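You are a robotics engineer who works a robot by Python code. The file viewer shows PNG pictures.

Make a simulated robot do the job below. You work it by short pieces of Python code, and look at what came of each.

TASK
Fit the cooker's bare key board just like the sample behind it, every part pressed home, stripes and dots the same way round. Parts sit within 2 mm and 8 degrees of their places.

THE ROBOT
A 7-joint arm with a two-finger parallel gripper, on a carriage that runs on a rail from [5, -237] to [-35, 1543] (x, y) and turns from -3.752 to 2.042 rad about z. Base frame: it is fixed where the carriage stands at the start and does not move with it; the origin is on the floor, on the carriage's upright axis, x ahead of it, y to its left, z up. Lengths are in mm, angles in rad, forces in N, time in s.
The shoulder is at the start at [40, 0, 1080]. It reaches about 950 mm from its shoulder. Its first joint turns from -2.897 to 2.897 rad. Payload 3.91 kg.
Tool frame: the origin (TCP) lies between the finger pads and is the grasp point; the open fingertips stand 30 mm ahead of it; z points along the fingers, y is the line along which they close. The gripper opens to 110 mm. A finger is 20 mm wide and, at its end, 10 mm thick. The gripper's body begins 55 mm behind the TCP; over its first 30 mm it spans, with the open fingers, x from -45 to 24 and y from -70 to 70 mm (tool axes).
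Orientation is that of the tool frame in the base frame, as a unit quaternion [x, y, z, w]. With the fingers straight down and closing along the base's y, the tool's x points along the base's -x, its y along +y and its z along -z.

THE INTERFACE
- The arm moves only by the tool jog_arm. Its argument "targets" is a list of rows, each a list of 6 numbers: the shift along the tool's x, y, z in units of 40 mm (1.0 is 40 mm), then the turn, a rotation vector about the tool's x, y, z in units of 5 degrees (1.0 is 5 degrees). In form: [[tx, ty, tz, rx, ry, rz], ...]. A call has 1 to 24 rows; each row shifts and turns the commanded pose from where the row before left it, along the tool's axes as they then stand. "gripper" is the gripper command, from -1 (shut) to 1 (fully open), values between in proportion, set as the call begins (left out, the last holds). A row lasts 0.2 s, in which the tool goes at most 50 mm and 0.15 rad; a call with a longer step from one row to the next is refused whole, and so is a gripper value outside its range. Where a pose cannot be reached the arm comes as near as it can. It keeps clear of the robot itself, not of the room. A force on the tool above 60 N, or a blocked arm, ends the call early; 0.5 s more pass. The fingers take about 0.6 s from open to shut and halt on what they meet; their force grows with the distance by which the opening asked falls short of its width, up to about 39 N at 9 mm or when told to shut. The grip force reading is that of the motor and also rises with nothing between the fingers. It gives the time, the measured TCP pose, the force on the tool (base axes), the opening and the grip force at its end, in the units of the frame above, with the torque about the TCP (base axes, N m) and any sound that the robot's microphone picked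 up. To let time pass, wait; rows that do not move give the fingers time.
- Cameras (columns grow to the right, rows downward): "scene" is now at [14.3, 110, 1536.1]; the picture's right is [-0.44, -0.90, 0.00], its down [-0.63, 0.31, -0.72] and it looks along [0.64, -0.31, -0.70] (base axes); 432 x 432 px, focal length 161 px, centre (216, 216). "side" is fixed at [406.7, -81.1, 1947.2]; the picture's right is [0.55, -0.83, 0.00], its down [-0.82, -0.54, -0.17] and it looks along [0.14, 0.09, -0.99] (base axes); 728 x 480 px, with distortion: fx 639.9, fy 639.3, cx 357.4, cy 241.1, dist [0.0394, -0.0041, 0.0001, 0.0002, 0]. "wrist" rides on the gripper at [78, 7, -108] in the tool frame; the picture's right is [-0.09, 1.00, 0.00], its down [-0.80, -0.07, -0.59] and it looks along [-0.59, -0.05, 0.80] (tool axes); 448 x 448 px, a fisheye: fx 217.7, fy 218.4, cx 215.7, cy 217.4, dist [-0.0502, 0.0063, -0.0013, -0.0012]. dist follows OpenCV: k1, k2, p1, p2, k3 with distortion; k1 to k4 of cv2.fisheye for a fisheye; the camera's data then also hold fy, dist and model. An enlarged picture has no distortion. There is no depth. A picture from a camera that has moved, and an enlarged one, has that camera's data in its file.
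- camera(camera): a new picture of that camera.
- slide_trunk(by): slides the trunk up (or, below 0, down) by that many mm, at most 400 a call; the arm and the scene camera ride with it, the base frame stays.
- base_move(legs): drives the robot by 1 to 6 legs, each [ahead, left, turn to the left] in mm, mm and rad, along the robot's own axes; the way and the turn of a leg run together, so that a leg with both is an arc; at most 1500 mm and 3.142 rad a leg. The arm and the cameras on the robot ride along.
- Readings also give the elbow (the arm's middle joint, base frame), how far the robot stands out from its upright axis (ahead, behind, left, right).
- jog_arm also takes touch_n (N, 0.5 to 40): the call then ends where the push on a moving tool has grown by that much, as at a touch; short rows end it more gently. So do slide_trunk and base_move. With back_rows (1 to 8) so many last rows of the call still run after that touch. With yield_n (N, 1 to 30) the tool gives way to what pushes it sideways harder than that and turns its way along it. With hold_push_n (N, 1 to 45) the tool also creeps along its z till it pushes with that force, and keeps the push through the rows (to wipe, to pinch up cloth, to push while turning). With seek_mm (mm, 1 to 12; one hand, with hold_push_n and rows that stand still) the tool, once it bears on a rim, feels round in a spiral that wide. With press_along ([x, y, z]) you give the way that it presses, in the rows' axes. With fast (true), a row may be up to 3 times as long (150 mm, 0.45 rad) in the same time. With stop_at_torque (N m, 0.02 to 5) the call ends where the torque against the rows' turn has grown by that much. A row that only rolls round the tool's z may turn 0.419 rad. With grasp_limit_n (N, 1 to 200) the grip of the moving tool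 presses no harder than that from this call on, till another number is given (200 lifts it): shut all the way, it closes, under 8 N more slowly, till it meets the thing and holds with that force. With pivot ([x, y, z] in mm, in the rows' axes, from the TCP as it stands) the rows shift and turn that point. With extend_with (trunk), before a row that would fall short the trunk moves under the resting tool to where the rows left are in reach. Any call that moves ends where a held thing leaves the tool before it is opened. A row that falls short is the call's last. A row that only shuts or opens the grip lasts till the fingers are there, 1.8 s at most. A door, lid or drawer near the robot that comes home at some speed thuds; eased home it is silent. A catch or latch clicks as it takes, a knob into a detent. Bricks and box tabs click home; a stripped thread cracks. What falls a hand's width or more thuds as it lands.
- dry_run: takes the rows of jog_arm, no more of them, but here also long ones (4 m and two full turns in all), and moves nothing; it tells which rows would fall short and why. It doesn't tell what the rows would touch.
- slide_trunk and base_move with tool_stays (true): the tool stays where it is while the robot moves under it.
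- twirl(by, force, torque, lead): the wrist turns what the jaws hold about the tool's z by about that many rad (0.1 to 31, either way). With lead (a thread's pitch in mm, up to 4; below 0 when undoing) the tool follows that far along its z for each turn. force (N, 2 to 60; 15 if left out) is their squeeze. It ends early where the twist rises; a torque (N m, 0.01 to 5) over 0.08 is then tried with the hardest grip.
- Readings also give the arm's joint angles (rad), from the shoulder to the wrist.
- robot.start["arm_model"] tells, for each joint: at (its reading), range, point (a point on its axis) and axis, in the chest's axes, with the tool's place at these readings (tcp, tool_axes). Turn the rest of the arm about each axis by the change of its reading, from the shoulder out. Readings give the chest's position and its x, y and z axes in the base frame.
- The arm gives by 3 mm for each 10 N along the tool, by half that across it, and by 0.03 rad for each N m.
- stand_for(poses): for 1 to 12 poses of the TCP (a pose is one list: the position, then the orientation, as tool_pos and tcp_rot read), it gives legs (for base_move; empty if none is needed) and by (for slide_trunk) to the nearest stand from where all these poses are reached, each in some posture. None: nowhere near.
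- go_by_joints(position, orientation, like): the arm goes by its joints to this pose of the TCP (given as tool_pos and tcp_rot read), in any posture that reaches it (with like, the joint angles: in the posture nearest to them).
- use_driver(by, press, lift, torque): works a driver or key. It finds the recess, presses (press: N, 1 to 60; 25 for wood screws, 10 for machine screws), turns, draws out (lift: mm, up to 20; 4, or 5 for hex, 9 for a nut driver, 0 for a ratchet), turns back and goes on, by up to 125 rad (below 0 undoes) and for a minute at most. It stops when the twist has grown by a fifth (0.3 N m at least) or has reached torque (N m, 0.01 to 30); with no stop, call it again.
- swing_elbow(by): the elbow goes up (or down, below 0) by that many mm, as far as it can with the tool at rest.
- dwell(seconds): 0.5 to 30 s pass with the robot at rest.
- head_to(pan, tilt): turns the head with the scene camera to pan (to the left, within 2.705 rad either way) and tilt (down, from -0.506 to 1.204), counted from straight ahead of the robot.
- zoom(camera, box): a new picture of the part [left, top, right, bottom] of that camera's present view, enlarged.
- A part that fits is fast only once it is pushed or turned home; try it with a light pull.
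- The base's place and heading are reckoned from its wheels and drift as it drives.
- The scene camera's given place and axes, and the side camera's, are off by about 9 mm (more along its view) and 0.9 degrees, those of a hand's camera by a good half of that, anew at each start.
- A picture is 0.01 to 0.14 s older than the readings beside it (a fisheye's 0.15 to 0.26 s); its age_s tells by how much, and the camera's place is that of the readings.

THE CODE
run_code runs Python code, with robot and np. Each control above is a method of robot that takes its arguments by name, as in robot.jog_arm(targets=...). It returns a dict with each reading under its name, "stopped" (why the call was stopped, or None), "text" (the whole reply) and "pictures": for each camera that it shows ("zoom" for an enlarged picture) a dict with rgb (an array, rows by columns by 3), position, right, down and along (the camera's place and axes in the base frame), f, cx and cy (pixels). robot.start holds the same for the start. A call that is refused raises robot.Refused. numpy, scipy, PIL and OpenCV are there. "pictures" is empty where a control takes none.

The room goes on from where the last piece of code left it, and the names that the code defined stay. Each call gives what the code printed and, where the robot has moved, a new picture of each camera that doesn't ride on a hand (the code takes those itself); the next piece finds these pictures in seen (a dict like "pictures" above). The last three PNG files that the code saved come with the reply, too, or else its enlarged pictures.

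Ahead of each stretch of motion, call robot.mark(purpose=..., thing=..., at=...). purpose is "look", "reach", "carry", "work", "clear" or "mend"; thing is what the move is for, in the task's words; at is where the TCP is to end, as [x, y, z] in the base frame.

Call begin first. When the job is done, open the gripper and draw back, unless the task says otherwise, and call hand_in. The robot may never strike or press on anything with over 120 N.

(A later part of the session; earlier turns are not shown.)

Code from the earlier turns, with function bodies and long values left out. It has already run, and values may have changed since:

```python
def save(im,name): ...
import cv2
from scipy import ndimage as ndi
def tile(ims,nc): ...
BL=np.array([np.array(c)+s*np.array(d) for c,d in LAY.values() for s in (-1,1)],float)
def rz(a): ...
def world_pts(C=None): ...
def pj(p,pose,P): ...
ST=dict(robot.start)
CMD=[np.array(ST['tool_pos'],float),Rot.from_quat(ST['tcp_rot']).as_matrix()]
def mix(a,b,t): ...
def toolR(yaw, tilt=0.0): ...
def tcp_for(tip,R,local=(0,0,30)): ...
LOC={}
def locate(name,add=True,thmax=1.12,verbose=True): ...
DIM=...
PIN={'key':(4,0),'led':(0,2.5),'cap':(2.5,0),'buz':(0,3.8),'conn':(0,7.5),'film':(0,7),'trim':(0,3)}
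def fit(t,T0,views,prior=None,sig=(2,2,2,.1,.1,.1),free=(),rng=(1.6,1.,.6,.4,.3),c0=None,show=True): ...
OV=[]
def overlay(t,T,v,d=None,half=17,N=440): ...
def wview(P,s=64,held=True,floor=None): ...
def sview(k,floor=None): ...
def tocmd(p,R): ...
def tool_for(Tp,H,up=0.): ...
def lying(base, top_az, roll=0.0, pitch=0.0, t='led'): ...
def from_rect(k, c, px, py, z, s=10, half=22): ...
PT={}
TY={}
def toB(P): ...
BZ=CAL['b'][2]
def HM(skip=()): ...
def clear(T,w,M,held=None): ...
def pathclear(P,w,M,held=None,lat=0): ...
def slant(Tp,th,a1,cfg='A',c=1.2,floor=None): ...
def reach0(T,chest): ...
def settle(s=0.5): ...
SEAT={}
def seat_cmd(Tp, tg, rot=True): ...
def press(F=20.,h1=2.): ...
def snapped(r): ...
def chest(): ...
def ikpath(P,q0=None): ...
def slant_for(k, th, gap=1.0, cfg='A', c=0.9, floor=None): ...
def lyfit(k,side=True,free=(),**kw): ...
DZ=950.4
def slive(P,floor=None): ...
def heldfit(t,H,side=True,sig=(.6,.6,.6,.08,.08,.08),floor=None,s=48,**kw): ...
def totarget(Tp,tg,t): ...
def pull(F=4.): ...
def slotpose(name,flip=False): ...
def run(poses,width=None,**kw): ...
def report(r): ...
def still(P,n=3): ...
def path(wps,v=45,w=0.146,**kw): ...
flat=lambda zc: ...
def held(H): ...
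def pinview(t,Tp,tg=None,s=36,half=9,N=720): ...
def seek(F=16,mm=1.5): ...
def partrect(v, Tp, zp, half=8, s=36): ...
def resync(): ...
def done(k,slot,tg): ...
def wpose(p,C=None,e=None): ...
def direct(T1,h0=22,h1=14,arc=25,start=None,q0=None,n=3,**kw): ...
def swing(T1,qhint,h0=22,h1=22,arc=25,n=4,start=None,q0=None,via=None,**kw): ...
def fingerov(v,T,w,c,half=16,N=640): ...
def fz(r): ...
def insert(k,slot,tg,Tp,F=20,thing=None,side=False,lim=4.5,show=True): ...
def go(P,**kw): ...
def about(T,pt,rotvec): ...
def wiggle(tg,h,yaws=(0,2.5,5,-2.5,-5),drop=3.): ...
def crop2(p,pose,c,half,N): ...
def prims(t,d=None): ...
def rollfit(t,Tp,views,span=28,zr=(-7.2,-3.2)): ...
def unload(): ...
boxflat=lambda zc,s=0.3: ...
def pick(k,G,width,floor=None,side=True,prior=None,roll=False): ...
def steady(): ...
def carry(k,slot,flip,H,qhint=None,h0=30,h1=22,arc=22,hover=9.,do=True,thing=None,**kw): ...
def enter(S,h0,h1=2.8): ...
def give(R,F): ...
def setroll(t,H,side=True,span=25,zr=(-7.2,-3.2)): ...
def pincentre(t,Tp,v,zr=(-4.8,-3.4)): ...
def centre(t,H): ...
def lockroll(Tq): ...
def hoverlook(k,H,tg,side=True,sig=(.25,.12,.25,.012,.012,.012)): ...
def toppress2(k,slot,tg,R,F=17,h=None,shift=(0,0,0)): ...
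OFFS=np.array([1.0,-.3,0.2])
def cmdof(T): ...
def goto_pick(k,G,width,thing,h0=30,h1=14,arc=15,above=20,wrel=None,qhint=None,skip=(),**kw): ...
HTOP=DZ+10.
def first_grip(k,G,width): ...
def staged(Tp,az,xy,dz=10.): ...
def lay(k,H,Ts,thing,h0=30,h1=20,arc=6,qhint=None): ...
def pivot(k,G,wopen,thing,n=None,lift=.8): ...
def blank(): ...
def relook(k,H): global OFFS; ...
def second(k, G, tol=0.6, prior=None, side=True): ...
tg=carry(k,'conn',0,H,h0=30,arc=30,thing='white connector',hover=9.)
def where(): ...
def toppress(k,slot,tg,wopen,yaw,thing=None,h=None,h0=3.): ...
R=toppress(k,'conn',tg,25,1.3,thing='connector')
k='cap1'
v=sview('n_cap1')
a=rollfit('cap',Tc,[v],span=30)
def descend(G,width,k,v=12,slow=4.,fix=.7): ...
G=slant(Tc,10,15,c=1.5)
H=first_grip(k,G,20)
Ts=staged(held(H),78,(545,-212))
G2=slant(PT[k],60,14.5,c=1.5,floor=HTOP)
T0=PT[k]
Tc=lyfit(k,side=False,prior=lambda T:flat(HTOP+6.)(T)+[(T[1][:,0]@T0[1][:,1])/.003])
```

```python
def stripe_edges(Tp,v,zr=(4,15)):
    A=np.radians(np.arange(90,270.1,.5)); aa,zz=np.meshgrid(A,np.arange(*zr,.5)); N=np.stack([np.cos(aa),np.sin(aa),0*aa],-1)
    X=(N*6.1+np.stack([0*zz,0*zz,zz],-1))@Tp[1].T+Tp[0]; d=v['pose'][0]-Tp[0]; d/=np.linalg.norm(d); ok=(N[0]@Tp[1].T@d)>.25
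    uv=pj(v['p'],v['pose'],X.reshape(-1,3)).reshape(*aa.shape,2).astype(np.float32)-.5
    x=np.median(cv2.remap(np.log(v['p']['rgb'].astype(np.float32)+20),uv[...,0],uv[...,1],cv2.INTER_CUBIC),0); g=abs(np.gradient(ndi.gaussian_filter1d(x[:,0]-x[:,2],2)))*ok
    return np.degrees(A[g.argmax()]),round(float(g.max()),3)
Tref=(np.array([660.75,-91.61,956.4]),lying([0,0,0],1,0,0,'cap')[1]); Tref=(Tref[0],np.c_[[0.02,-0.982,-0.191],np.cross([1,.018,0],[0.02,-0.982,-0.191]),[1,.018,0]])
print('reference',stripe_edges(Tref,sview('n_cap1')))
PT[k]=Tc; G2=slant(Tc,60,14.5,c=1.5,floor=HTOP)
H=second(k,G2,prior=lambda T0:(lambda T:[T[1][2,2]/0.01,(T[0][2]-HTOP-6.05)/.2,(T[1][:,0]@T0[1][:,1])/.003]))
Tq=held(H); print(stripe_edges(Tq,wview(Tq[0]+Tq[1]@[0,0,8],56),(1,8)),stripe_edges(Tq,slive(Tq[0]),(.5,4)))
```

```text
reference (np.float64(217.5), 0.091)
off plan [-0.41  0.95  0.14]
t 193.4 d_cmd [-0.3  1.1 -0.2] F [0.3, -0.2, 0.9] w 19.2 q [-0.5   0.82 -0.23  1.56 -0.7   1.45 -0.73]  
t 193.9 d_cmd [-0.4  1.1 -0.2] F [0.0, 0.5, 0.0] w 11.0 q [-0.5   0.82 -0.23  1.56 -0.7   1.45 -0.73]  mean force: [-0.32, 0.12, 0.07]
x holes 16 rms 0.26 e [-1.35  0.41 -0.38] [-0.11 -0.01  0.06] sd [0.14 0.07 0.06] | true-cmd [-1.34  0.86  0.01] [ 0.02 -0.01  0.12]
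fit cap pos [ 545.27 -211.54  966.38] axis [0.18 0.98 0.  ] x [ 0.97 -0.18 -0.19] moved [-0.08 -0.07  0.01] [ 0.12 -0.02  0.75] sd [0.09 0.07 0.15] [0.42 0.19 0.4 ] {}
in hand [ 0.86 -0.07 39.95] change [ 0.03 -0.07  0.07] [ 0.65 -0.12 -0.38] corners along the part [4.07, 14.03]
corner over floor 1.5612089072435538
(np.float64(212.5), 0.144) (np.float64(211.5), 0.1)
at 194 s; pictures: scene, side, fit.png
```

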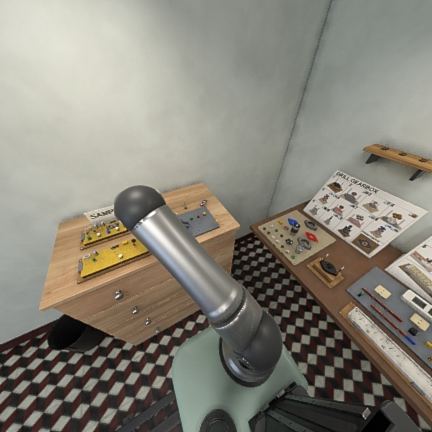

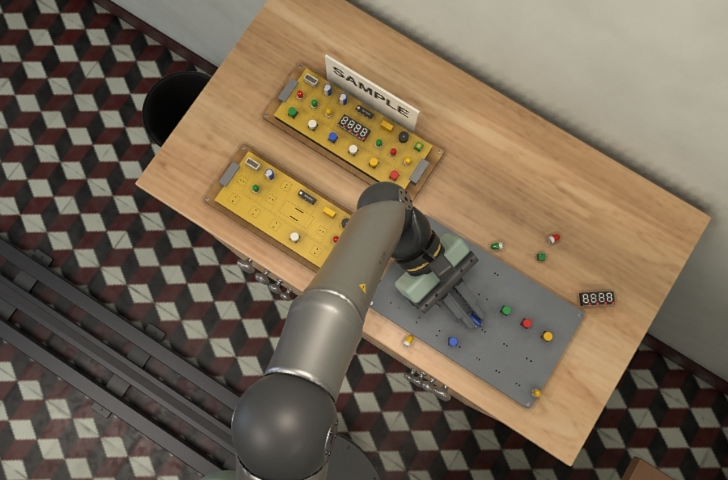

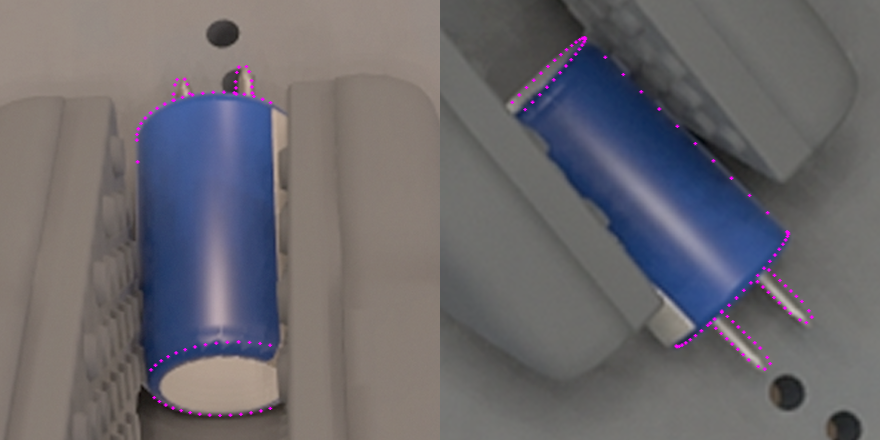

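```python
Tq=held(H); vs=[slive(Tq[0])]; a=rollfit('cap',Tq,vs,span=15)
H=(H[0]+[0,.12,0],H[1]@rz(np.radians((a-4)/2)))
tg=carry(k,'capB',0,H,h0=34,arc=25,thing='second blue capacitor')
Tq,H2=hoverlook(k,H,tg); rollfit('cap',Tq,[wview(Tq[0],60)],span=15,zr=(-7.2,-4.4)); print(stripe_edges(Tq,wview(Tq[0]+Tq[1]@[0,0,8],56),(1,8)))
```

```text
roll ['best -0.5 (-2.5..1.0) ncc 0.59'] joint -0.5
direct 16 err 0.0 max step [0.04 0.04 0.06 0.03 0.1  0.1  0.06] end [-0.18  0.61  0.36  1.61  0.37  0.7  -1.24]
seat clear {'fing': 3.2, 'body': 58.0, 'motor': 89.3, 'cam': 61.0, 'wrist': 91.5}
rows 19 clear {'fing': (5.1, 0.0), 'body': (34.6, 0.0), 'motor': (16.2, 0.0), 'cam': (70.3, 15.7), 'wrist': (41.5, 0.0), 'part': (3.7, 0.0)}
t 197.8 d_cmd [-0.9  1.1  0.2] F [-0.7, -0.5, -0.6] w 11.0 q [-0.19  0.61  0.35  1.62  0.39  0.7  -1.25]  mean force: [-0.14, 0.0, -0.28]
x holes 15 rms 0.05 e [ 0.15 -1.06 -0.52] [-0.04 -0.09  0.1 ] sd [0.06 0.03 0.06] | true-cmd [-2.75  0.59  1.29] [-0.07  0.13 -0.06]
as gripped: tips to target [[2.43, -0.45, -10.57], [2.43, -0.44, -10.56]] turn [ 0.07 -0.13  0.06]
fit cap pos [555.47 155.28 984.55] axis [0. 0. 1.] x [ 1.    0.02 -0.  ] moved [-0.03  0.03  0.07] [-0.03 -0.06  0.  ] sd [0.08 0.17 0.12] [0.55 0.36 0.11] {}
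in hand [ 0.8   0.07 39.9 ] change [-0.06  0.03 -0.05] [ 0.06  0.03 -0.03] corners along the part [3.99, 13.96]
tips to target [[2.44, -0.47, -10.64], [2.44, -0.47, -10.63]] turn [ 0.1  -0.07  0.06]
roll ['best 0.5 (0.0..0.5) ncc 0.90'] joint 0.5
(np.float64(216.5), 0.063)
at 198 s; pictures: scene, side, a.png
```

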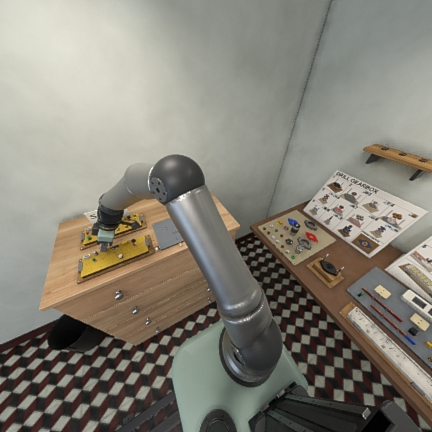

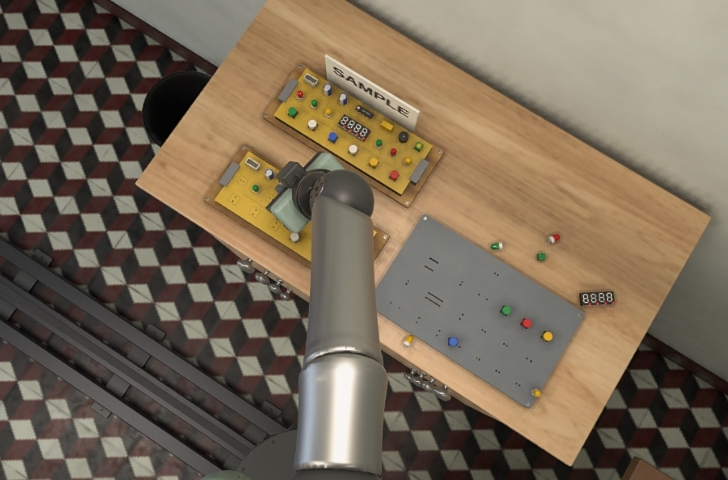

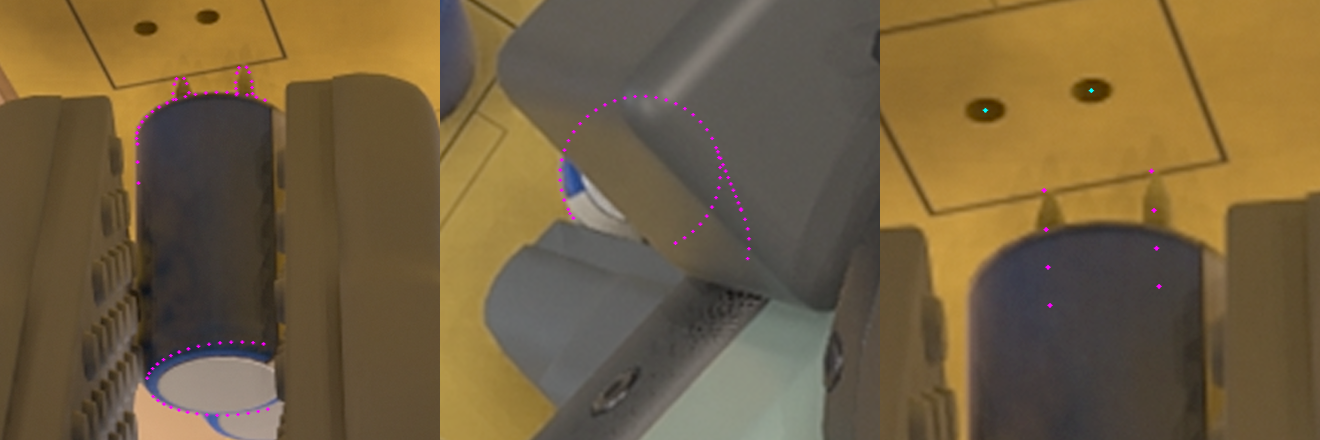

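```python
def approach(k,H,tg,h=8.2):
    S=seat_cmd(held(H),tg); a=tuple(CMD); b=(S[0]+[0,0,h],S[1])
    run([mix(a,b,.6),b,b,b]); locate('x',add=False); totarget(held(H),tg,TY[k]); return held(H)
H=(H[0]+[0,.12,0],H[1]); Tq=approach(k,H,tg)
ok=insert(k,'capB',tg,Tq,thing='second blue capacitor')
```

```text
t 199.2 d_cmd [-2.2  0.6  0.7] F [0.3, 0.3, -0.5] w 11.0 q [-0.18  0.61  0.35  1.62  0.39  0.7  -1.26]  mean force: [0.3, 0.06, -0.09]
x holes 15 rms 0.10 e [ 0.49 -0.47 -0.98] [-0.04 -0.16  0.1 ] sd [0.06 0.03 0.06] | true-cmd [-2.28  0.03  0.69] [ 0.33  0.01 -0.14]
tips to target [[-0.59, 0.28, -7.73], [-0.59, 0.29, -7.74]] turn [-0.39  0.12  0.08]
t 200.9 d_cmd [-0.6  0.3  2.4] F [-1.0, -0.8, 7.8] w 11.0 q [-0.18  0.62  0.35  1.61  0.39  0.7  -1.26]  mean force: [-0.59, -0.17, 6.71]
x holes 13 rms 0.07 e [-0.24 -0.18  0.71] [0.   0.05 0.01] sd [0.09 0.03 0.06] | true-cmd [-1.72 -0.24  3.14] [ 0.55  0.   -0.29]
tips to target [[-0.6, 0.11, -5.33], [-0.6, 0.12, -5.33]] turn [-0.22  0.    0.15]
at 201 s; pictures: scene, side, a.png
```

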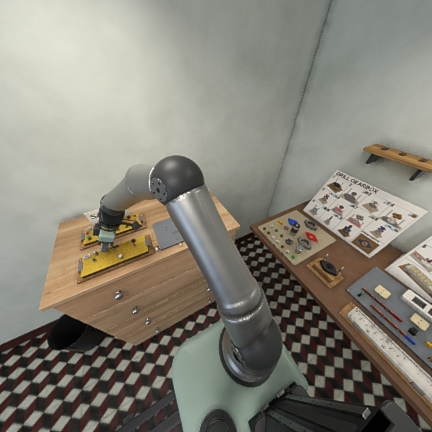

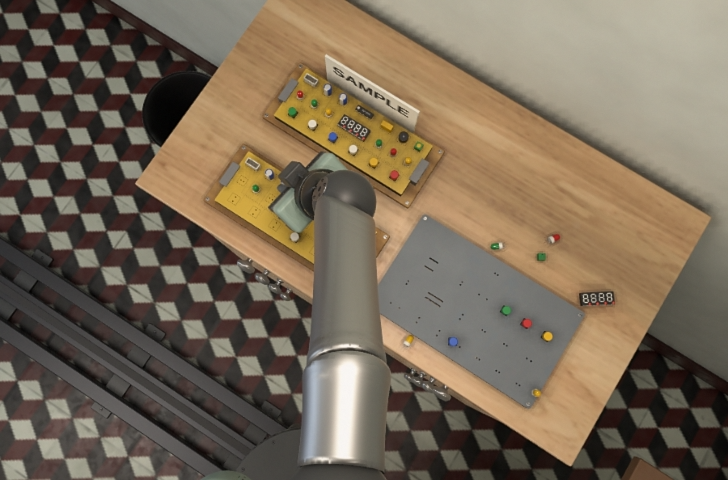

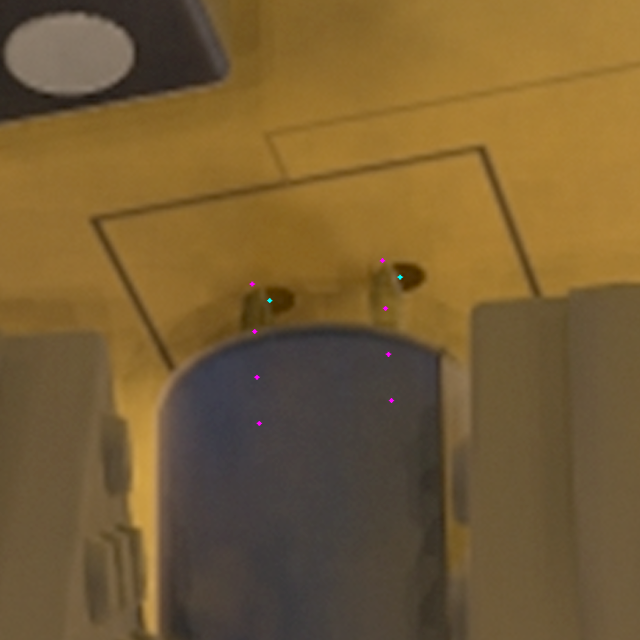

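```python
def nudge(k,slot,tg,H,gain=1.6,F=20,lim=4.5,h=2.8):
    Tq=held(H); d=(tg[0]-Tq[0])*[1,1,0]*gain; S=SEAT['S']; S=(S[0]+d,S[1]); SEAT['S']=S
    r=run([(S[0]+[0,0,z],S[1]) for z in(h+1.2,h+.6,h,h,h)]); ok=False
    if fz(r)<lim:
        r=press(F); ok=snapped(r)
        if ok: pull(); done(k,slot,tg)
    locate('x',add=False); totarget(held(H),tg,TY[k])
    save(pinview(TY[k],held(H),tg,s=40,half=12,N=240 if ok else 560) if TY[k] in PIN else wview(tg[0],80)['p']['rgb'],'a.png'); return ok
ok=nudge(k,'capB',tg,H)
```

```text
t 202.0 d_cmd [0.2 0.2 2.4] F [2.4, -0.2, 5.7] w 11.0 q [-0.19  0.62  0.35  1.61  0.38  0.7  -1.26]  mean force: [1.11, -0.82, 6.63]
x holes 14 rms 0.12 e [-1.39  0.7   0.7 ] [ 0.11  0.01 -0.34] sd [0.09 0.03 0.04] | true-cmd [-0.91 -0.42  3.06] [ 0.48 -0.15 -0.39]
tips to target [[-0.6, 0.11, -5.22], [-0.6, 0.13, -5.24]] turn [-0.15  0.15  0.25]
at 202 s; pictures: scene, side, a.png
```

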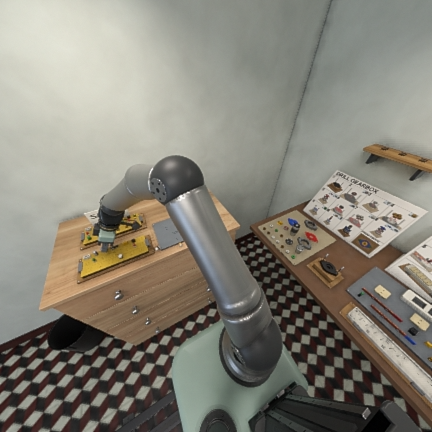

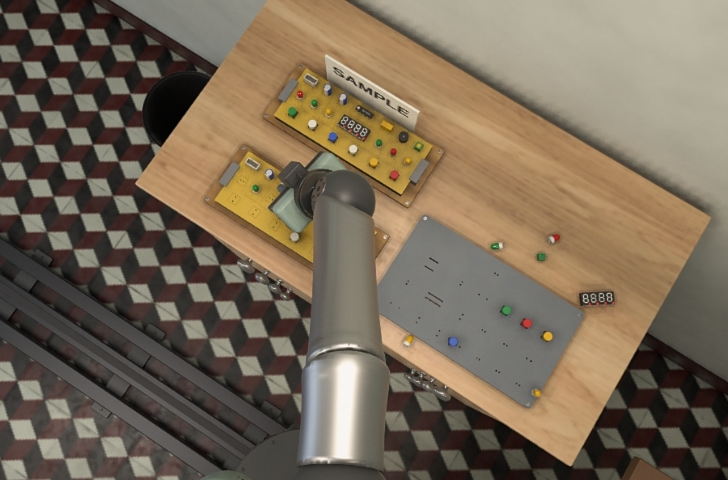

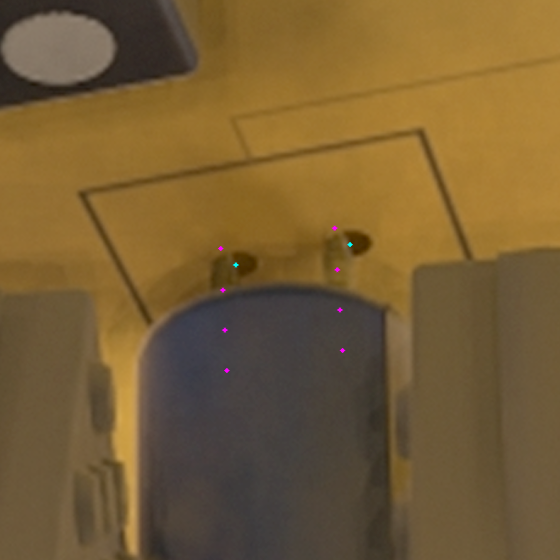

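```python
S=SEAT['S']; S=(S[0]+[0.55,0.1,0],S[1]); SEAT['S']=S
r=run([(S[0]+[0,0,z],S[1]) for z in(2.,1.,0.2,0.2,0.2)]); print(r['torque'])
locate('x',add=False); totarget(held(H),tg,TY[k]); save(pinview(TY[k],held(H),tg,s=40,half=12,N=400),'a.png')
```

```text
t 203.1 d_cmd [-0.8 -0.1  3.4] F [0.3, -0.8, 7.7] w 11.0 q [-0.18  0.62  0.35  1.62  0.38  0.69 -1.26]  mean force: [0.58, -1.0, 7.4]
[0.1, -0.01, -0.09]
x holes 14 rms 0.05 e [-0.86  0.76 -0.44] [ 0.06 -0.13 -0.05] sd [0.09 0.03 0.04] | true-cmd [-1.62 -0.43  4.28] [ 0.35 -0.2  -0.05]
tips to target [[-0.36, 0.12, -3.8], [-0.36, 0.11, -3.81]] turn [-0.02  0.21 -0.09]
at 203 s; pictures: scene, side, a.png
```

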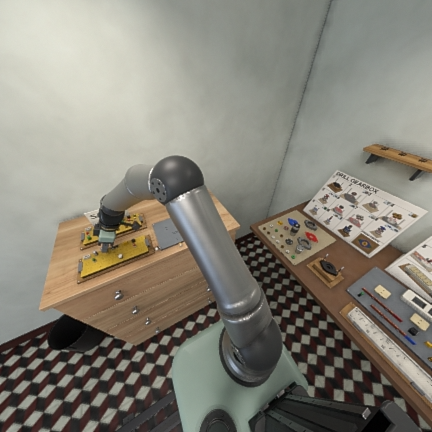

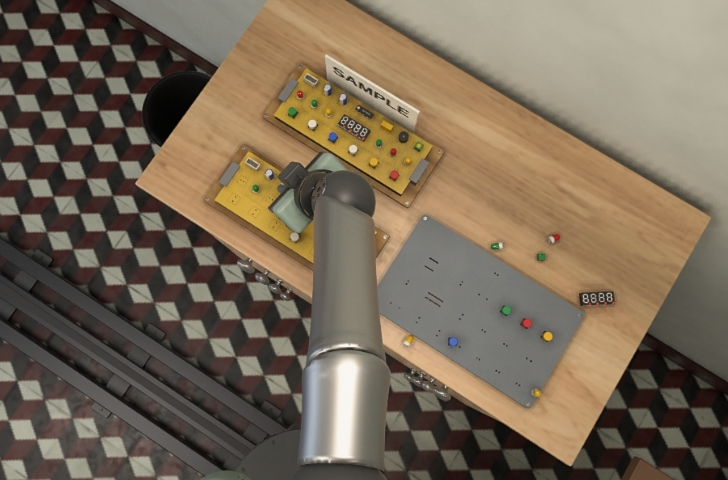

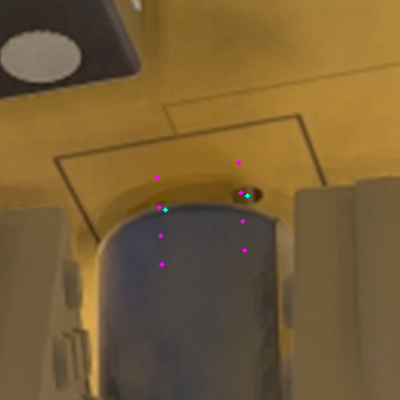

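```python
r=press(22); ok=snapped(r)
if ok: pull(); done(k,'capB',tg)
locate('x',add=False); totarget(held(H),tg,TY[k]); blank()
```

```text
t 204.2 d_cmd [-1.8 -1.1  7.8] F [-1.1, -2.7, 17.4] w 11.0 q [-0.18  0.63  0.36  1.62  0.39  0.68 -1.27]  heard: snap
t 205.1 d_cmd [-1.6  0.4 -1. ] F [2.2, -0.8, -2.1] w 11.0 q [-0.19  0.62  0.35  1.62  0.38  0.69 -1.25]  mean force: [2.03, -0.21, -1.89]
x holes 14 rms 0.10 e [-0.91  0.5   0.69] [ 0.06 -0.07 -0.05] sd [0.08 0.02 0.04] | true-cmd [-1.66 -0.02 -0.6 ] [-0.04 -0.08 -0.09]
tips to target [[-0.23, 0.16, -0.13], [-0.23, 0.15, -0.14]] turn [ 0.37  0.09 -0.05]
at 205 s; pictures: scene, side, a.png
```

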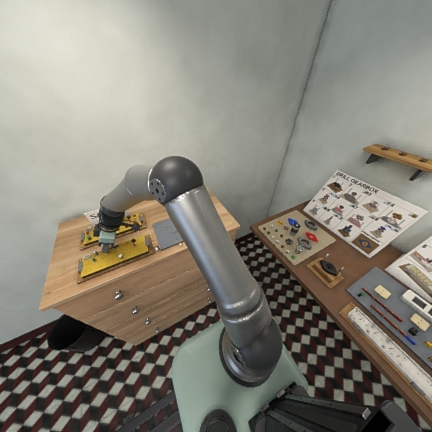

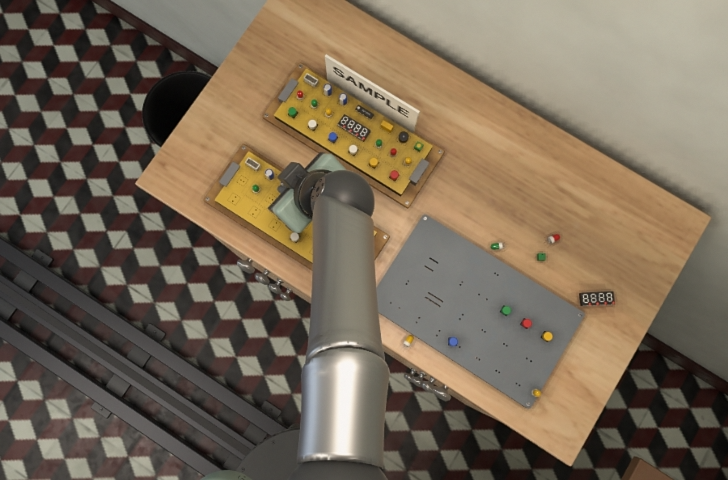

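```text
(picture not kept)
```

```python
unload(); OFFS=np.array([1.1,-.5,0.2])
def prep_led(k):
    T0=PT[k]; a=T0[1][:,2]; az=np.degrees(np.arctan2(a[1],a[0])); v=sview('n_'+k); best=None
    T0=lying([T0[0][0],T0[0][1],DZ+6.05],az,0,-5.6); r=rollfit('led',T0,[v],span=80); return T0,r
k='ledG1'; T0,r=prep_led(k); PT[k]=(T0[0],T0[1]@rz(np.radians(r)))
for a1 in(9,10,11,12):
    G=slant(PT[k],5,a1,c=1.5); print(a1,clear(G,17,HM([k])),clear(G,20,HM([k]))['fing'])
print(reach0(G,chest())); save(overlay('led',PT[k],sview('n_'+k)),'a.png')
```

```text
roll ['best 11.5 (10.0..13.0) ncc 0.87'] joint 11.5
9 {'fing': 1.5, 'body': 74.9, 'motor': 75.9, 'cam': 127.3, 'wrist': 118.2} 1.5
10 {'fing': 1.5, 'body': 74.9, 'motor': 75.9, 'cam': 127.1, 'wrist': 118.2} 1.5
11 {'fing': 1.5, 'body': 74.9, 'motor': 75.9, 'cam': 127.5, 'wrist': 118.2} -3.5
12 {'fing': 1.5, 'body': 74.9, 'motor': 75.9, 'cam': 127.5, 'wrist': 118.2} -8.5
(array([-0.06,  0.74,  0.  ,  1.37, -0.08,  0.99, -2.18]), np.float64(2.4037641392366016e-13))
at 205 s; pictures: a.png
```

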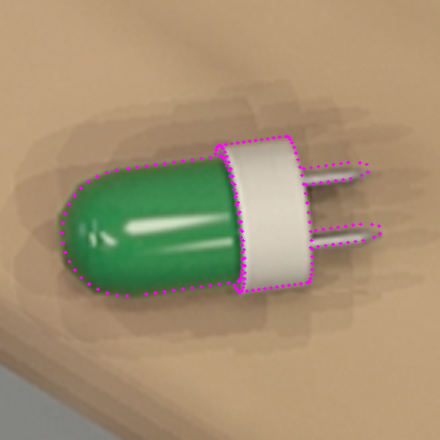

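```python
import inspect
r=robot.camera(camera='side'); save(r['pictures']['side']['rgb'],'a.png')
```

```text
at 205 s; pictures: a.png
```

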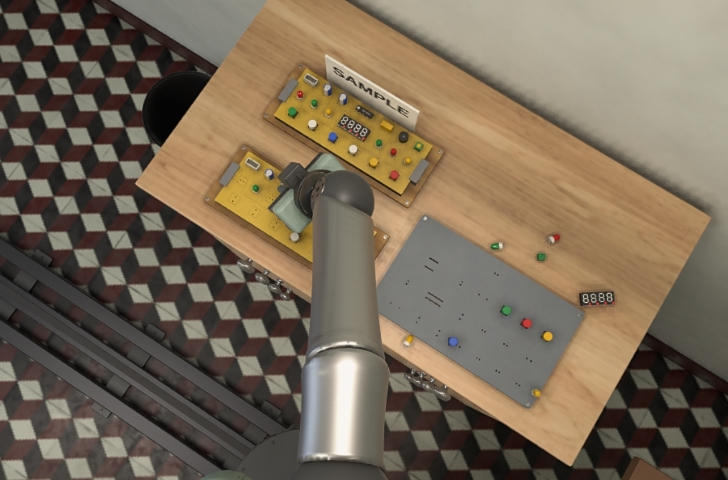

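```python
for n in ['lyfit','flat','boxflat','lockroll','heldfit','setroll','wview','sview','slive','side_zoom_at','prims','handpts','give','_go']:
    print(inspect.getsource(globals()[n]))
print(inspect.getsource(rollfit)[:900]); blank()
```

```text
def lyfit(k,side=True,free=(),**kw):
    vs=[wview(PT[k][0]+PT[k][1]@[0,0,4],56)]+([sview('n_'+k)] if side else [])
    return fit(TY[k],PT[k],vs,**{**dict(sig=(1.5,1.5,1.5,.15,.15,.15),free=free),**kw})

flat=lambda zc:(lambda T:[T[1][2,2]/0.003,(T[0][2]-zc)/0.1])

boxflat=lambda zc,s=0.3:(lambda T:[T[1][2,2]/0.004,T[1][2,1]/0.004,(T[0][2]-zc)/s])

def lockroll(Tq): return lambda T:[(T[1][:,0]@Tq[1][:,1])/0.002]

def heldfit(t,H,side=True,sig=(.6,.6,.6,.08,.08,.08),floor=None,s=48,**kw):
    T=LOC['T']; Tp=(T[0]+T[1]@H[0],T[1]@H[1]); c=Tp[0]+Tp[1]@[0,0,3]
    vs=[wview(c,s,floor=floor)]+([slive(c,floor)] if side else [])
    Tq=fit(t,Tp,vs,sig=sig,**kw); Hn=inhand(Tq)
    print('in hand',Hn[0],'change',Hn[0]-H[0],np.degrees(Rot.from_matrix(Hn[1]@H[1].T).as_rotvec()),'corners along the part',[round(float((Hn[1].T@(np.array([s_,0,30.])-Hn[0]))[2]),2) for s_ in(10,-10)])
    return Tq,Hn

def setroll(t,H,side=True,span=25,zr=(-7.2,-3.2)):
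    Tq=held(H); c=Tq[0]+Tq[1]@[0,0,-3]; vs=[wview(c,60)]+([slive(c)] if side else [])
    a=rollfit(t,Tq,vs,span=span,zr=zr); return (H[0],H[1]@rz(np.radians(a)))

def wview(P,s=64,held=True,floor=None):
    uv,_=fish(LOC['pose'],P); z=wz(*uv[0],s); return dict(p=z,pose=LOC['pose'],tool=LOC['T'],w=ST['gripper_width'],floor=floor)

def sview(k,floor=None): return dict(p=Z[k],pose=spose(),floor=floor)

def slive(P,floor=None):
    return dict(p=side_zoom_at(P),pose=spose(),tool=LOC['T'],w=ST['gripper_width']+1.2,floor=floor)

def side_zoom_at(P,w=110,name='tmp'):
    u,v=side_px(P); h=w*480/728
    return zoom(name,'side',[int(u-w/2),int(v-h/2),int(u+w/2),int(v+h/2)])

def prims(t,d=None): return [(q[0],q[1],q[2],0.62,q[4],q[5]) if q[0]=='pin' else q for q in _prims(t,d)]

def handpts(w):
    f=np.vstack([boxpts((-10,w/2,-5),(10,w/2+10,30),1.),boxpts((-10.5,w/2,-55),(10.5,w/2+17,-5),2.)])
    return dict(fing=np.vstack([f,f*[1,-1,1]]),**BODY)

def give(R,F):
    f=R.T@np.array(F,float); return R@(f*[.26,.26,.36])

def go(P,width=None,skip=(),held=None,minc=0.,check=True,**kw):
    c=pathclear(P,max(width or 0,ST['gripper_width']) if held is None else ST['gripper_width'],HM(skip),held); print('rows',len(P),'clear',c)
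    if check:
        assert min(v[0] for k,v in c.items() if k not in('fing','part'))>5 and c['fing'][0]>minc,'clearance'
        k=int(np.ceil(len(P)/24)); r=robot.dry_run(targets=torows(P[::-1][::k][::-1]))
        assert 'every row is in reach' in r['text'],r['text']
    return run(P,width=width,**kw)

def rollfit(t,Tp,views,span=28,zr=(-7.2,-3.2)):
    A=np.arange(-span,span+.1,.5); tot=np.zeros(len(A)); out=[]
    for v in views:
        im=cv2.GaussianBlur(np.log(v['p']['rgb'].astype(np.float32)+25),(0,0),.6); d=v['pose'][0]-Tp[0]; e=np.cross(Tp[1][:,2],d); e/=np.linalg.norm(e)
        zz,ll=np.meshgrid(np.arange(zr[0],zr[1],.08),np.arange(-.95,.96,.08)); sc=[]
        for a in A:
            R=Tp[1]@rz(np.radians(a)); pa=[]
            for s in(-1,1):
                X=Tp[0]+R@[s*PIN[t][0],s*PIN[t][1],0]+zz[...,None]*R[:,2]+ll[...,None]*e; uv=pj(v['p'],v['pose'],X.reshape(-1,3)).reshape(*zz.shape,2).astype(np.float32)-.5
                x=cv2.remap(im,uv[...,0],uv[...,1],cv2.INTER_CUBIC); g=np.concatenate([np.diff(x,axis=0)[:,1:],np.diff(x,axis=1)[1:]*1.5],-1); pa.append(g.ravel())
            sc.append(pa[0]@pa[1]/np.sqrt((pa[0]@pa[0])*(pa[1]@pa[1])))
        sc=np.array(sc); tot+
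at 205 s; pictures: a.png
```

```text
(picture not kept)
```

```python
k='ledG1'; G=slant(PT[k],5,9,c=1.5); print(G, clear(G,18,HM([k])))
T=goto_pick(k,G,18,'green LED lying on the desk',skip=['cap1'])
PT[k]=lyfit(k,prior=lambda T:[(T[0][2]-DZ-6.05)/.15,(T[1][2,2]+np.sin(np.radians(5.6)))/.01]+lockroll(PT[k])(T))
c=PT[k][0]+PT[k][1]@[0,0,-3]; rollfit('led',PT[k],[wview(c,60),sview('n_'+k)],span=30)
```

```text
(array([ 670.25, -175.44,  982.66]), array([[ 0.65, -0.75,  0.06],
       [-0.75, -0.66, -0.07],
       [ 0.09, -0.  , -1.  ]])) {'fing': 1.5, 'body': 74.9, 'motor': 75.9, 'cam': 127.3, 'wrist': 118.2}
direct 13 err 0.0 max step [0.03 0.02 0.02 0.04 0.08 0.08 0.12] end [ 0.06  0.73  0.19  1.33 -0.23  1.05 -2.1 ]
rows 17 clear {'fing': (4.1, 0.0), 'body': (59.1, 0.0), 'motor': (90.3, 0.0), 'cam': (62.8, 0.0), 'wrist': (92.9, 0.0)}
t 208.9 d_cmd [-1.9  1.2 -1.2] F [0.5, -0.1, -0.1] w 17.9 q [ 0.06  0.73  0.2   1.34 -0.23  1.04 -2.09]  mean force: [-0.12, -0.24, -0.05]
x holes 17 rms 0.06 e [-0.07 -0.33  0.31] [-0.02 -0.07  0.01] sd [0.09 0.16 0.17] | true-cmd [-2.72  0.66 -0.54] [0.01 0.01 0.12]
fit led pos [ 671.27 -176.81  956.3 ] axis [-0.65  0.76 -0.1 ] x [-0.09 -0.2  -0.97] moved [ 0.01 -0.07 -0.19] [-0.15 -0.22 -0.65] sd [0.05 0.05 0.11] [0.35 0.32 0.28] {}
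roll ['best 0.5 (-1.0..1.5) ncc 0.77', 'best 0.0 (-1.5..1.5) ncc 0.87'] joint 0.0
at 209 s; pictures: scene, side, fit.png
```

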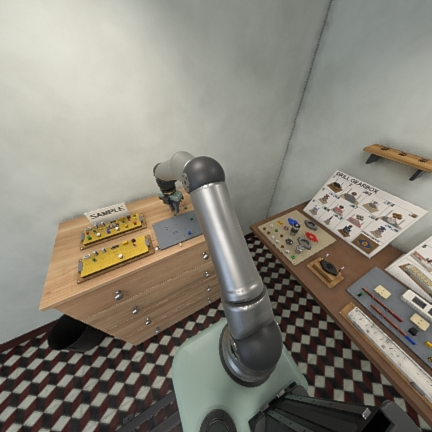

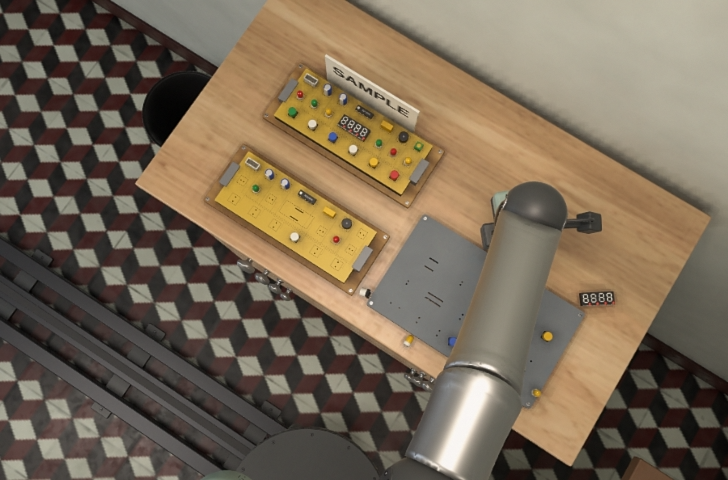

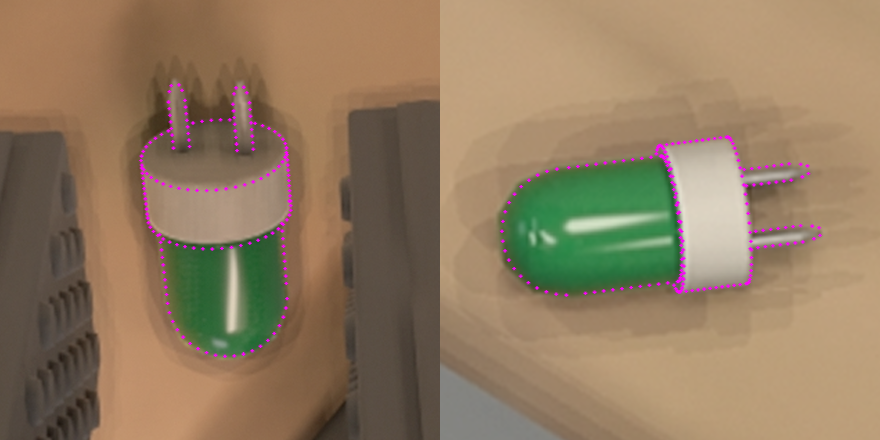

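```python
G=slant(PT[k],5,9,c=1.5)
H=first_grip(k,G,18)
for az,xy in [(100,(545,-212)),(100,(548,-200)),(95,(555,-195)),(110,(560,-190))]:
    Ts=staged(held(H),az,xy); G2=slant(Ts,61,11.5,c=1.4,floor=HTOP)
    print(az,xy,clear(tool_for(Ts,H),18,HM([k])),clear(G2,18,HM([k])),reach0(G2,chest()))
print(toB(np.array([[545,-212,960.]])))
W=world_pts(); print(np.round(W[len(BL):][:,:2]).tolist())
```

```text
clear at grasp {'fing': 1.5, 'body': 74.9, 'motor': 75.9, 'cam': 127.5, 'wrist': 118.2}
t 211.0 d_cmd [-0.7 -0.2 -0.3] F [-0.1, -0.2, 0.3] w 17.9 q [ 0.05  0.76  0.19  1.35 -0.24  1.01 -2.07]  
x holes 16 rms 0.18 e [0.07 0.42 0.45] [0.01 0.07 0.  ] sd [0.08 0.17 0.16] | true-cmd [-1.8  -0.21 -0.19] [ 0.03 -0.   -0.1 ]
off plan [ 0.1  -0.79  0.18]
t 211.7 d_cmd [-1.  -0.3 -1.3] F [0.0, 0.1, 0.1] w 17.9 q [ 0.05  0.75  0.19  1.35 -0.24  1.01 -2.07]  
t 212.3 d_cmd [-1.  -0.3 -1.4] F [0.6, 0.2, 0.0] w 9.6 q [ 0.05  0.75  0.19  1.35 -0.24  1.01 -2.07]  mean force: [0.09, 0.08, -0.13]
x holes 16 rms 0.10 e [-0.12 -0.77 -0.73] [ 0.12 -0.1   0.02] sd [0.08 0.16 0.16] | true-cmd [-1.81 -0.18  0.02] [ 0.07 -0.07 -0.12]
vs plan [-0.01  0.03  0.21]
fit led pos [ 671.43 -176.91  956.28] axis [-0.65  0.76 -0.1 ] x [-0.09 -0.2  -0.98] moved [ 0.13 -0.12  0.04] [ 0.29  0.23 -0.05] sd [0.11 0.12 0.21] [0.68 0.66 0.56] {}
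in hand [-0.47 -0.01 26.65] change [ 0.18 -0.01  0.03] [ 0.   -0.37  0.05] corners along the part [-10.44, 9.56]
100 (545, -212) {'fing': 1.7, 'body': 70.9, 'motor': 86.0, 'cam': 135.5, 'wrist': 116.3} {'fing': 1.4, 'body': 29.5, 'motor': 10.9, 'cam': 126.5, 'wrist': 33.1} (array([-0.4 ,  0.67, -0.  ,  1.86, -1.09,  1.28, -0.63]), np.float64(4.5434700091855344e-13))
100 (548, -200) {'fing': 1.7, 'body': 72.0, 'motor': 86.0, 'cam': 135.5, 'wrist': 117.4} {'fing': 1.4, 'body': 29.5, 'motor': 10.9, 'cam': 126.5, 'wrist': 33.1} (array([-0.42,  0.68, -0.  ,  1.83, -1.08,  1.3 , -0.63]), np.float64(9.979132033727771e-12))
95 (555, -195) {'fing': 1.7, 'body': 72.7, 'motor': 86.0, 'cam': 135.5, 'wrist': 128.4} {'fing': 1.4, 'body': 29.5, 'motor': 10.9, 'cam': 126.5, 'wrist': 35.6} (array([-0.41,  0.73, -0.  ,  1.73, -1.01,  1.37, -0.66]), np.float64(2.3273335012927875e-12))
110 (560, -190) {'fing': 1.7, 'body': 71.6, 'motor': 86.0, 'cam': 122.4, 'wrist': 128.4} {'fing': 1.4, 'body': 29.5, 'motor': 10.9, 'cam': 126.5, 'wrist': 35.6} (array([-0.44,  0.64, -0.  ,  1.91, -1.2 ,  1.2 , -0.63]), np.float64(2.393702575944713e-12))
[[   9.09 -327.42  -13.91]]
[[496.0, -167.0], [504.0, -167.0], [501.0, -206.0], [502.0, -235.0], [502.0, -240.0], [503.0, -270.0], [503.0, -275.0], [503.0, -305.0], [503.0, -310.0], [542.0, -86.0], [542.0, -220.0], [542.0, -225.0], [543.0, -259.0], [543.0, -264.0], [544.0, -298.0], [544.0, -306.0], [587.0, -156.0], [582.0, -156.0], [585.0, -187.0], [586.0, -201.0], [627.0, -190.0], [627.0, -195.0]]
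at 212 s; pictures: scene, side, 1086_zoom.png, 1087_zoom.png, 1088_zoom.png
```

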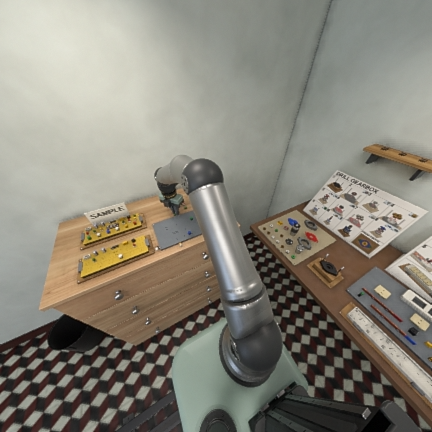

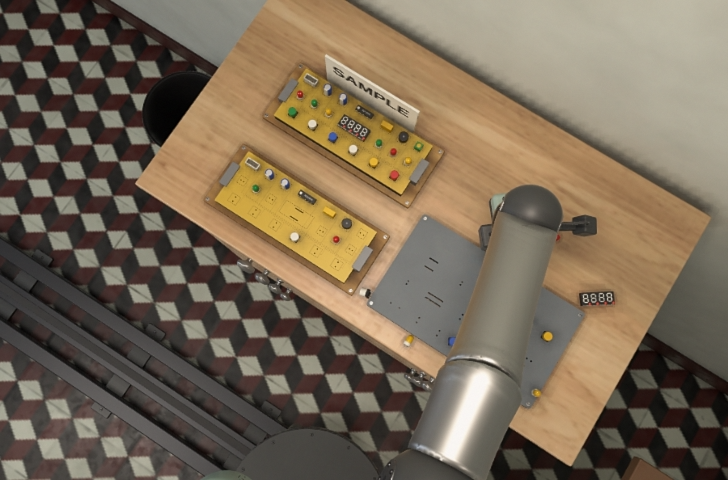

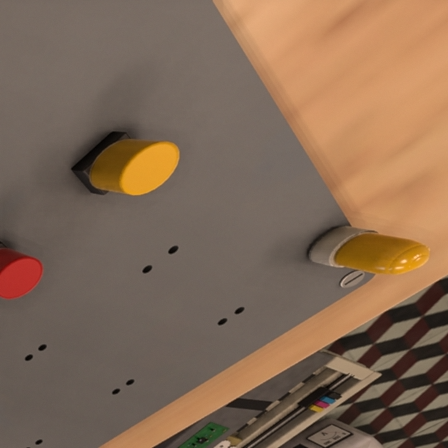

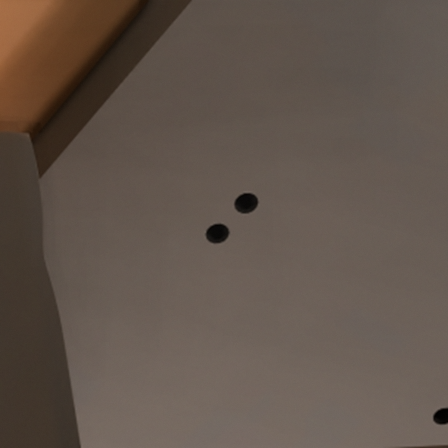

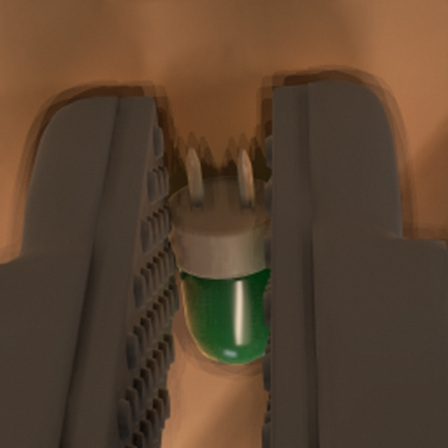

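```python
Ts=staged(held(H),100,(561,-195)); Ts=(np.r_[Ts[0][:2],HTOP+6.0],Ts[1])
r=lay(k,H,Ts,'green LED'); settle(); Tq=relook(k,H)
G2=slant_for(k,61,1.0,c=1.4,floor=HTOP); print(clear(G2,17.5,HM([k])))
T=pivot(k,G2,17.5,'green LED')
PT[k]=lyfit(k,side=False,prior=lambda T:[(T[0][2]-HTOP-6.0)/.2,(T[1][2,2]+np.sin(np.radians(5.6)))/.01]+lockroll(PT[k])(T))
c=PT[k][0]+PT[k][1]@[0,0,-3]; rollfit('led',PT[k],[wview(c,60)],span=30); print(G2[0]-T[0])
```

```text
direct 9 err 0.0 max step [0.01 0.06 0.03 0.1  0.02 0.03 0.11] end [ 0.01  0.49  0.07  1.77 -0.16  0.88 -1.59]
rows 16 clear {'fing': (2.0, 12.7), 'body': (72.3, 12.7), 'motor': (79.4, 0.0), 'cam': (124.5, 12.7), 'wrist': (121.6, 0.0), 'part': (0.3, 12.7)}
t 215.6 d_cmd [-0.6  0.5  0.3] F [-0.4, 0.1, -0.2] w 9.6 q [ 0.02  0.49  0.09  1.77 -0.17  0.87 -1.58]  mean force: [0.23, 0.15, -0.16]
x holes 19 rms 0.20 e [-0.64 -0.01  0.45] [-0.03 -0.08 -0.05] sd [0.08 0.09 0.03] | true-cmd [-1.82  0.56  0.47] [-0.06 -0.02  0.3 ]
part vs planned [-0.7   0.04  0.68]
a1 12.0
{'fing': 1.4, 'body': 29.5, 'motor': 10.9, 'cam': 126.5, 'wrist': 35.6}
rows 13 clear {'fing': (1.6, 9.7), 'body': (29.7, 9.7), 'motor': (11.1, 9.7), 'cam': (124.5, 0.0), 'wrist': (35.8, 9.7)}
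t 219.1 d_cmd [-1.3  1.1 -1.6] F [0.4, 0.8, 0.1] w 17.7 q [-0.65  0.73 -0.3   1.79 -0.92  1.17 -0.75]  mean force: [-0.25, 0.21, -0.04]
x holes 17 rms 0.17 e [ 0.17 -1.06  0.14] [ 0.02 -0.08 -0.03] sd [0.12 0.05 0.08] | true-cmd [-2.4   0.69 -0.74] [ 0.14 -0.17  0.14]
fit led pos [ 560.27 -194.48  966.4 ] axis [-0.19  0.98 -0.1 ] x [-0.18 -0.13 -0.97] moved [-0.14  0.45  0.01] [0.02 0.08 0.77] sd [0.07 0.14 0.21] [0.53 0.15 0.45] {}
roll ['best -1.5 (-2.5..-0.5) ncc 0.72'] joint -1.5
[ 1.3  -0.19  0.54]
at 219 s; pictures: scene, side, fit.png
```

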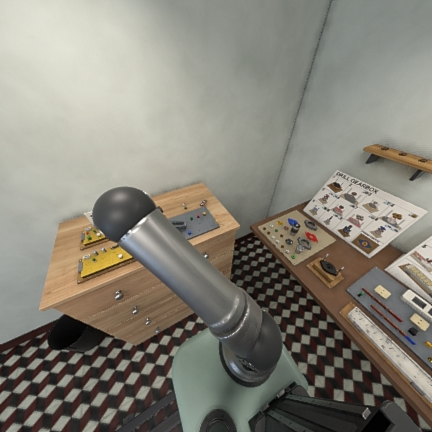

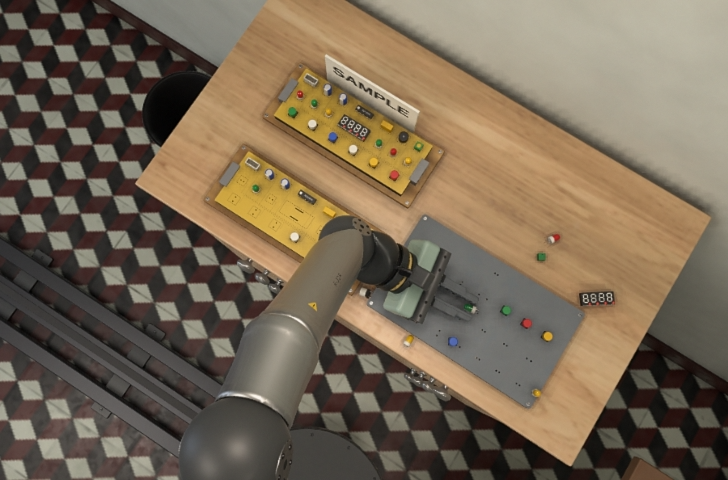

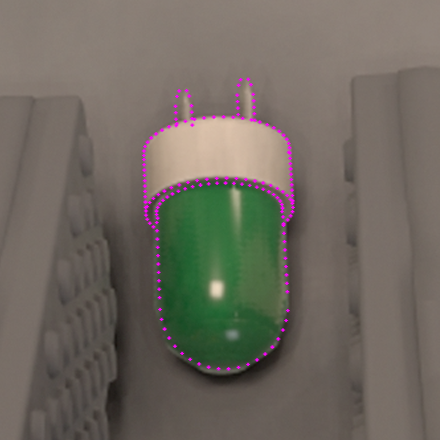

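```python
PT[k]=(PT[k][0],PT[k][1]@rz(np.radians(-1.5)))
G2=slant_for(k,61,1.0,c=1.4,floor=HTOP)
H=second(k,G2,prior=lambda T0:(lambda T:[(T[0][2]-HTOP-6.0)/.3]+lockroll(T0)(T)))
H=setroll('led',H); Tq=held(H)
print('pin line vs closing',np.degrees(np.arcsin((Tq[1][:,0]@LOC['T'][1][:,1]))))
save(tile(OV+[pinview('led',Tq,None,s=40,half=10,N=440)],3),'fit.png')
for fl in (0,1):
    I=tool_for(slotpose('lG2',fl),H); print(fl,I[1][:,2],I[1][:,0],clear(I,18,HM([k])),reach0(I,chest()))
```

```text
a1 11.9
off plan [-0.83 -0.19 -0.54]
t 219.9 d_cmd [-2.3  2.1  0.4] F [0.4, 0.7, 0.6] w 17.7 q [-0.65  0.73 -0.3   1.78 -0.92  1.17 -0.75]  
t 220.4 d_cmd [-2.3  2.1  0.4] F [0.5, 0.0, 0.0] w 8.6 q [-0.65  0.73 -0.3   1.78 -0.92  1.17 -0.75]  mean force: [-0.77, -0.09, 0.3]
x holes 18 rms 0.15 e [ 0.69 -0.57  1.02] [0.03 0.03 0.03] sd [0.11 0.05 0.07] | true-cmd [-2.29  0.9  -0.32] [ 0.24 -0.08  0.14]
fit led pos [ 559.41 -195.25  966.59] axis [-0.13  0.99 -0.07] x [-0.16 -0.09 -0.98] moved [-0.1  -0.62  0.46] [ 1.79  0.05 -3.78] sd [0.08 0.09 0.17] [1.09 0.28 0.43] {}
in hand [ 0.15  0.79 39.01] change [0.46 0.79 0.43] [-3.17 -1.76  2.08] corners along the part [2.24, 13.11]
corner over floor 1.735094247443385
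roll ['best -2.0 (-3.5..-0.5) ncc 0.65', 'best -1.5 (-3.0..0.0) ncc 0.94'] joint -1.5
pin line vs closing 8.567349457929755
0 [ 0.53 -0.12 -0.84] [-0.84  0.08 -0.54] {'fing': 0.7, 'body': 70.7, 'motor': 79.8, 'cam': 145.9, 'wrist': 123.0} (array([-0.69,  0.41, -0.  ,  1.97, -0.92,  0.57,  1.55]), np.float64(1.6704040197560954e-13))
1 [-0.53  0.12 -0.84] [ 0.84 -0.08 -0.54] {'fing': 0.7, 'body': 73.0, 'motor': 80.6, 'cam': 32.2, 'wrist': 95.9} (array([-0.37,  0.88,  0.  ,  1.12,  0.31,  1.64, -2.72]), np.float64(7.541724210697173e-12))
at 220 s; pictures: scene, side, fit.png
```

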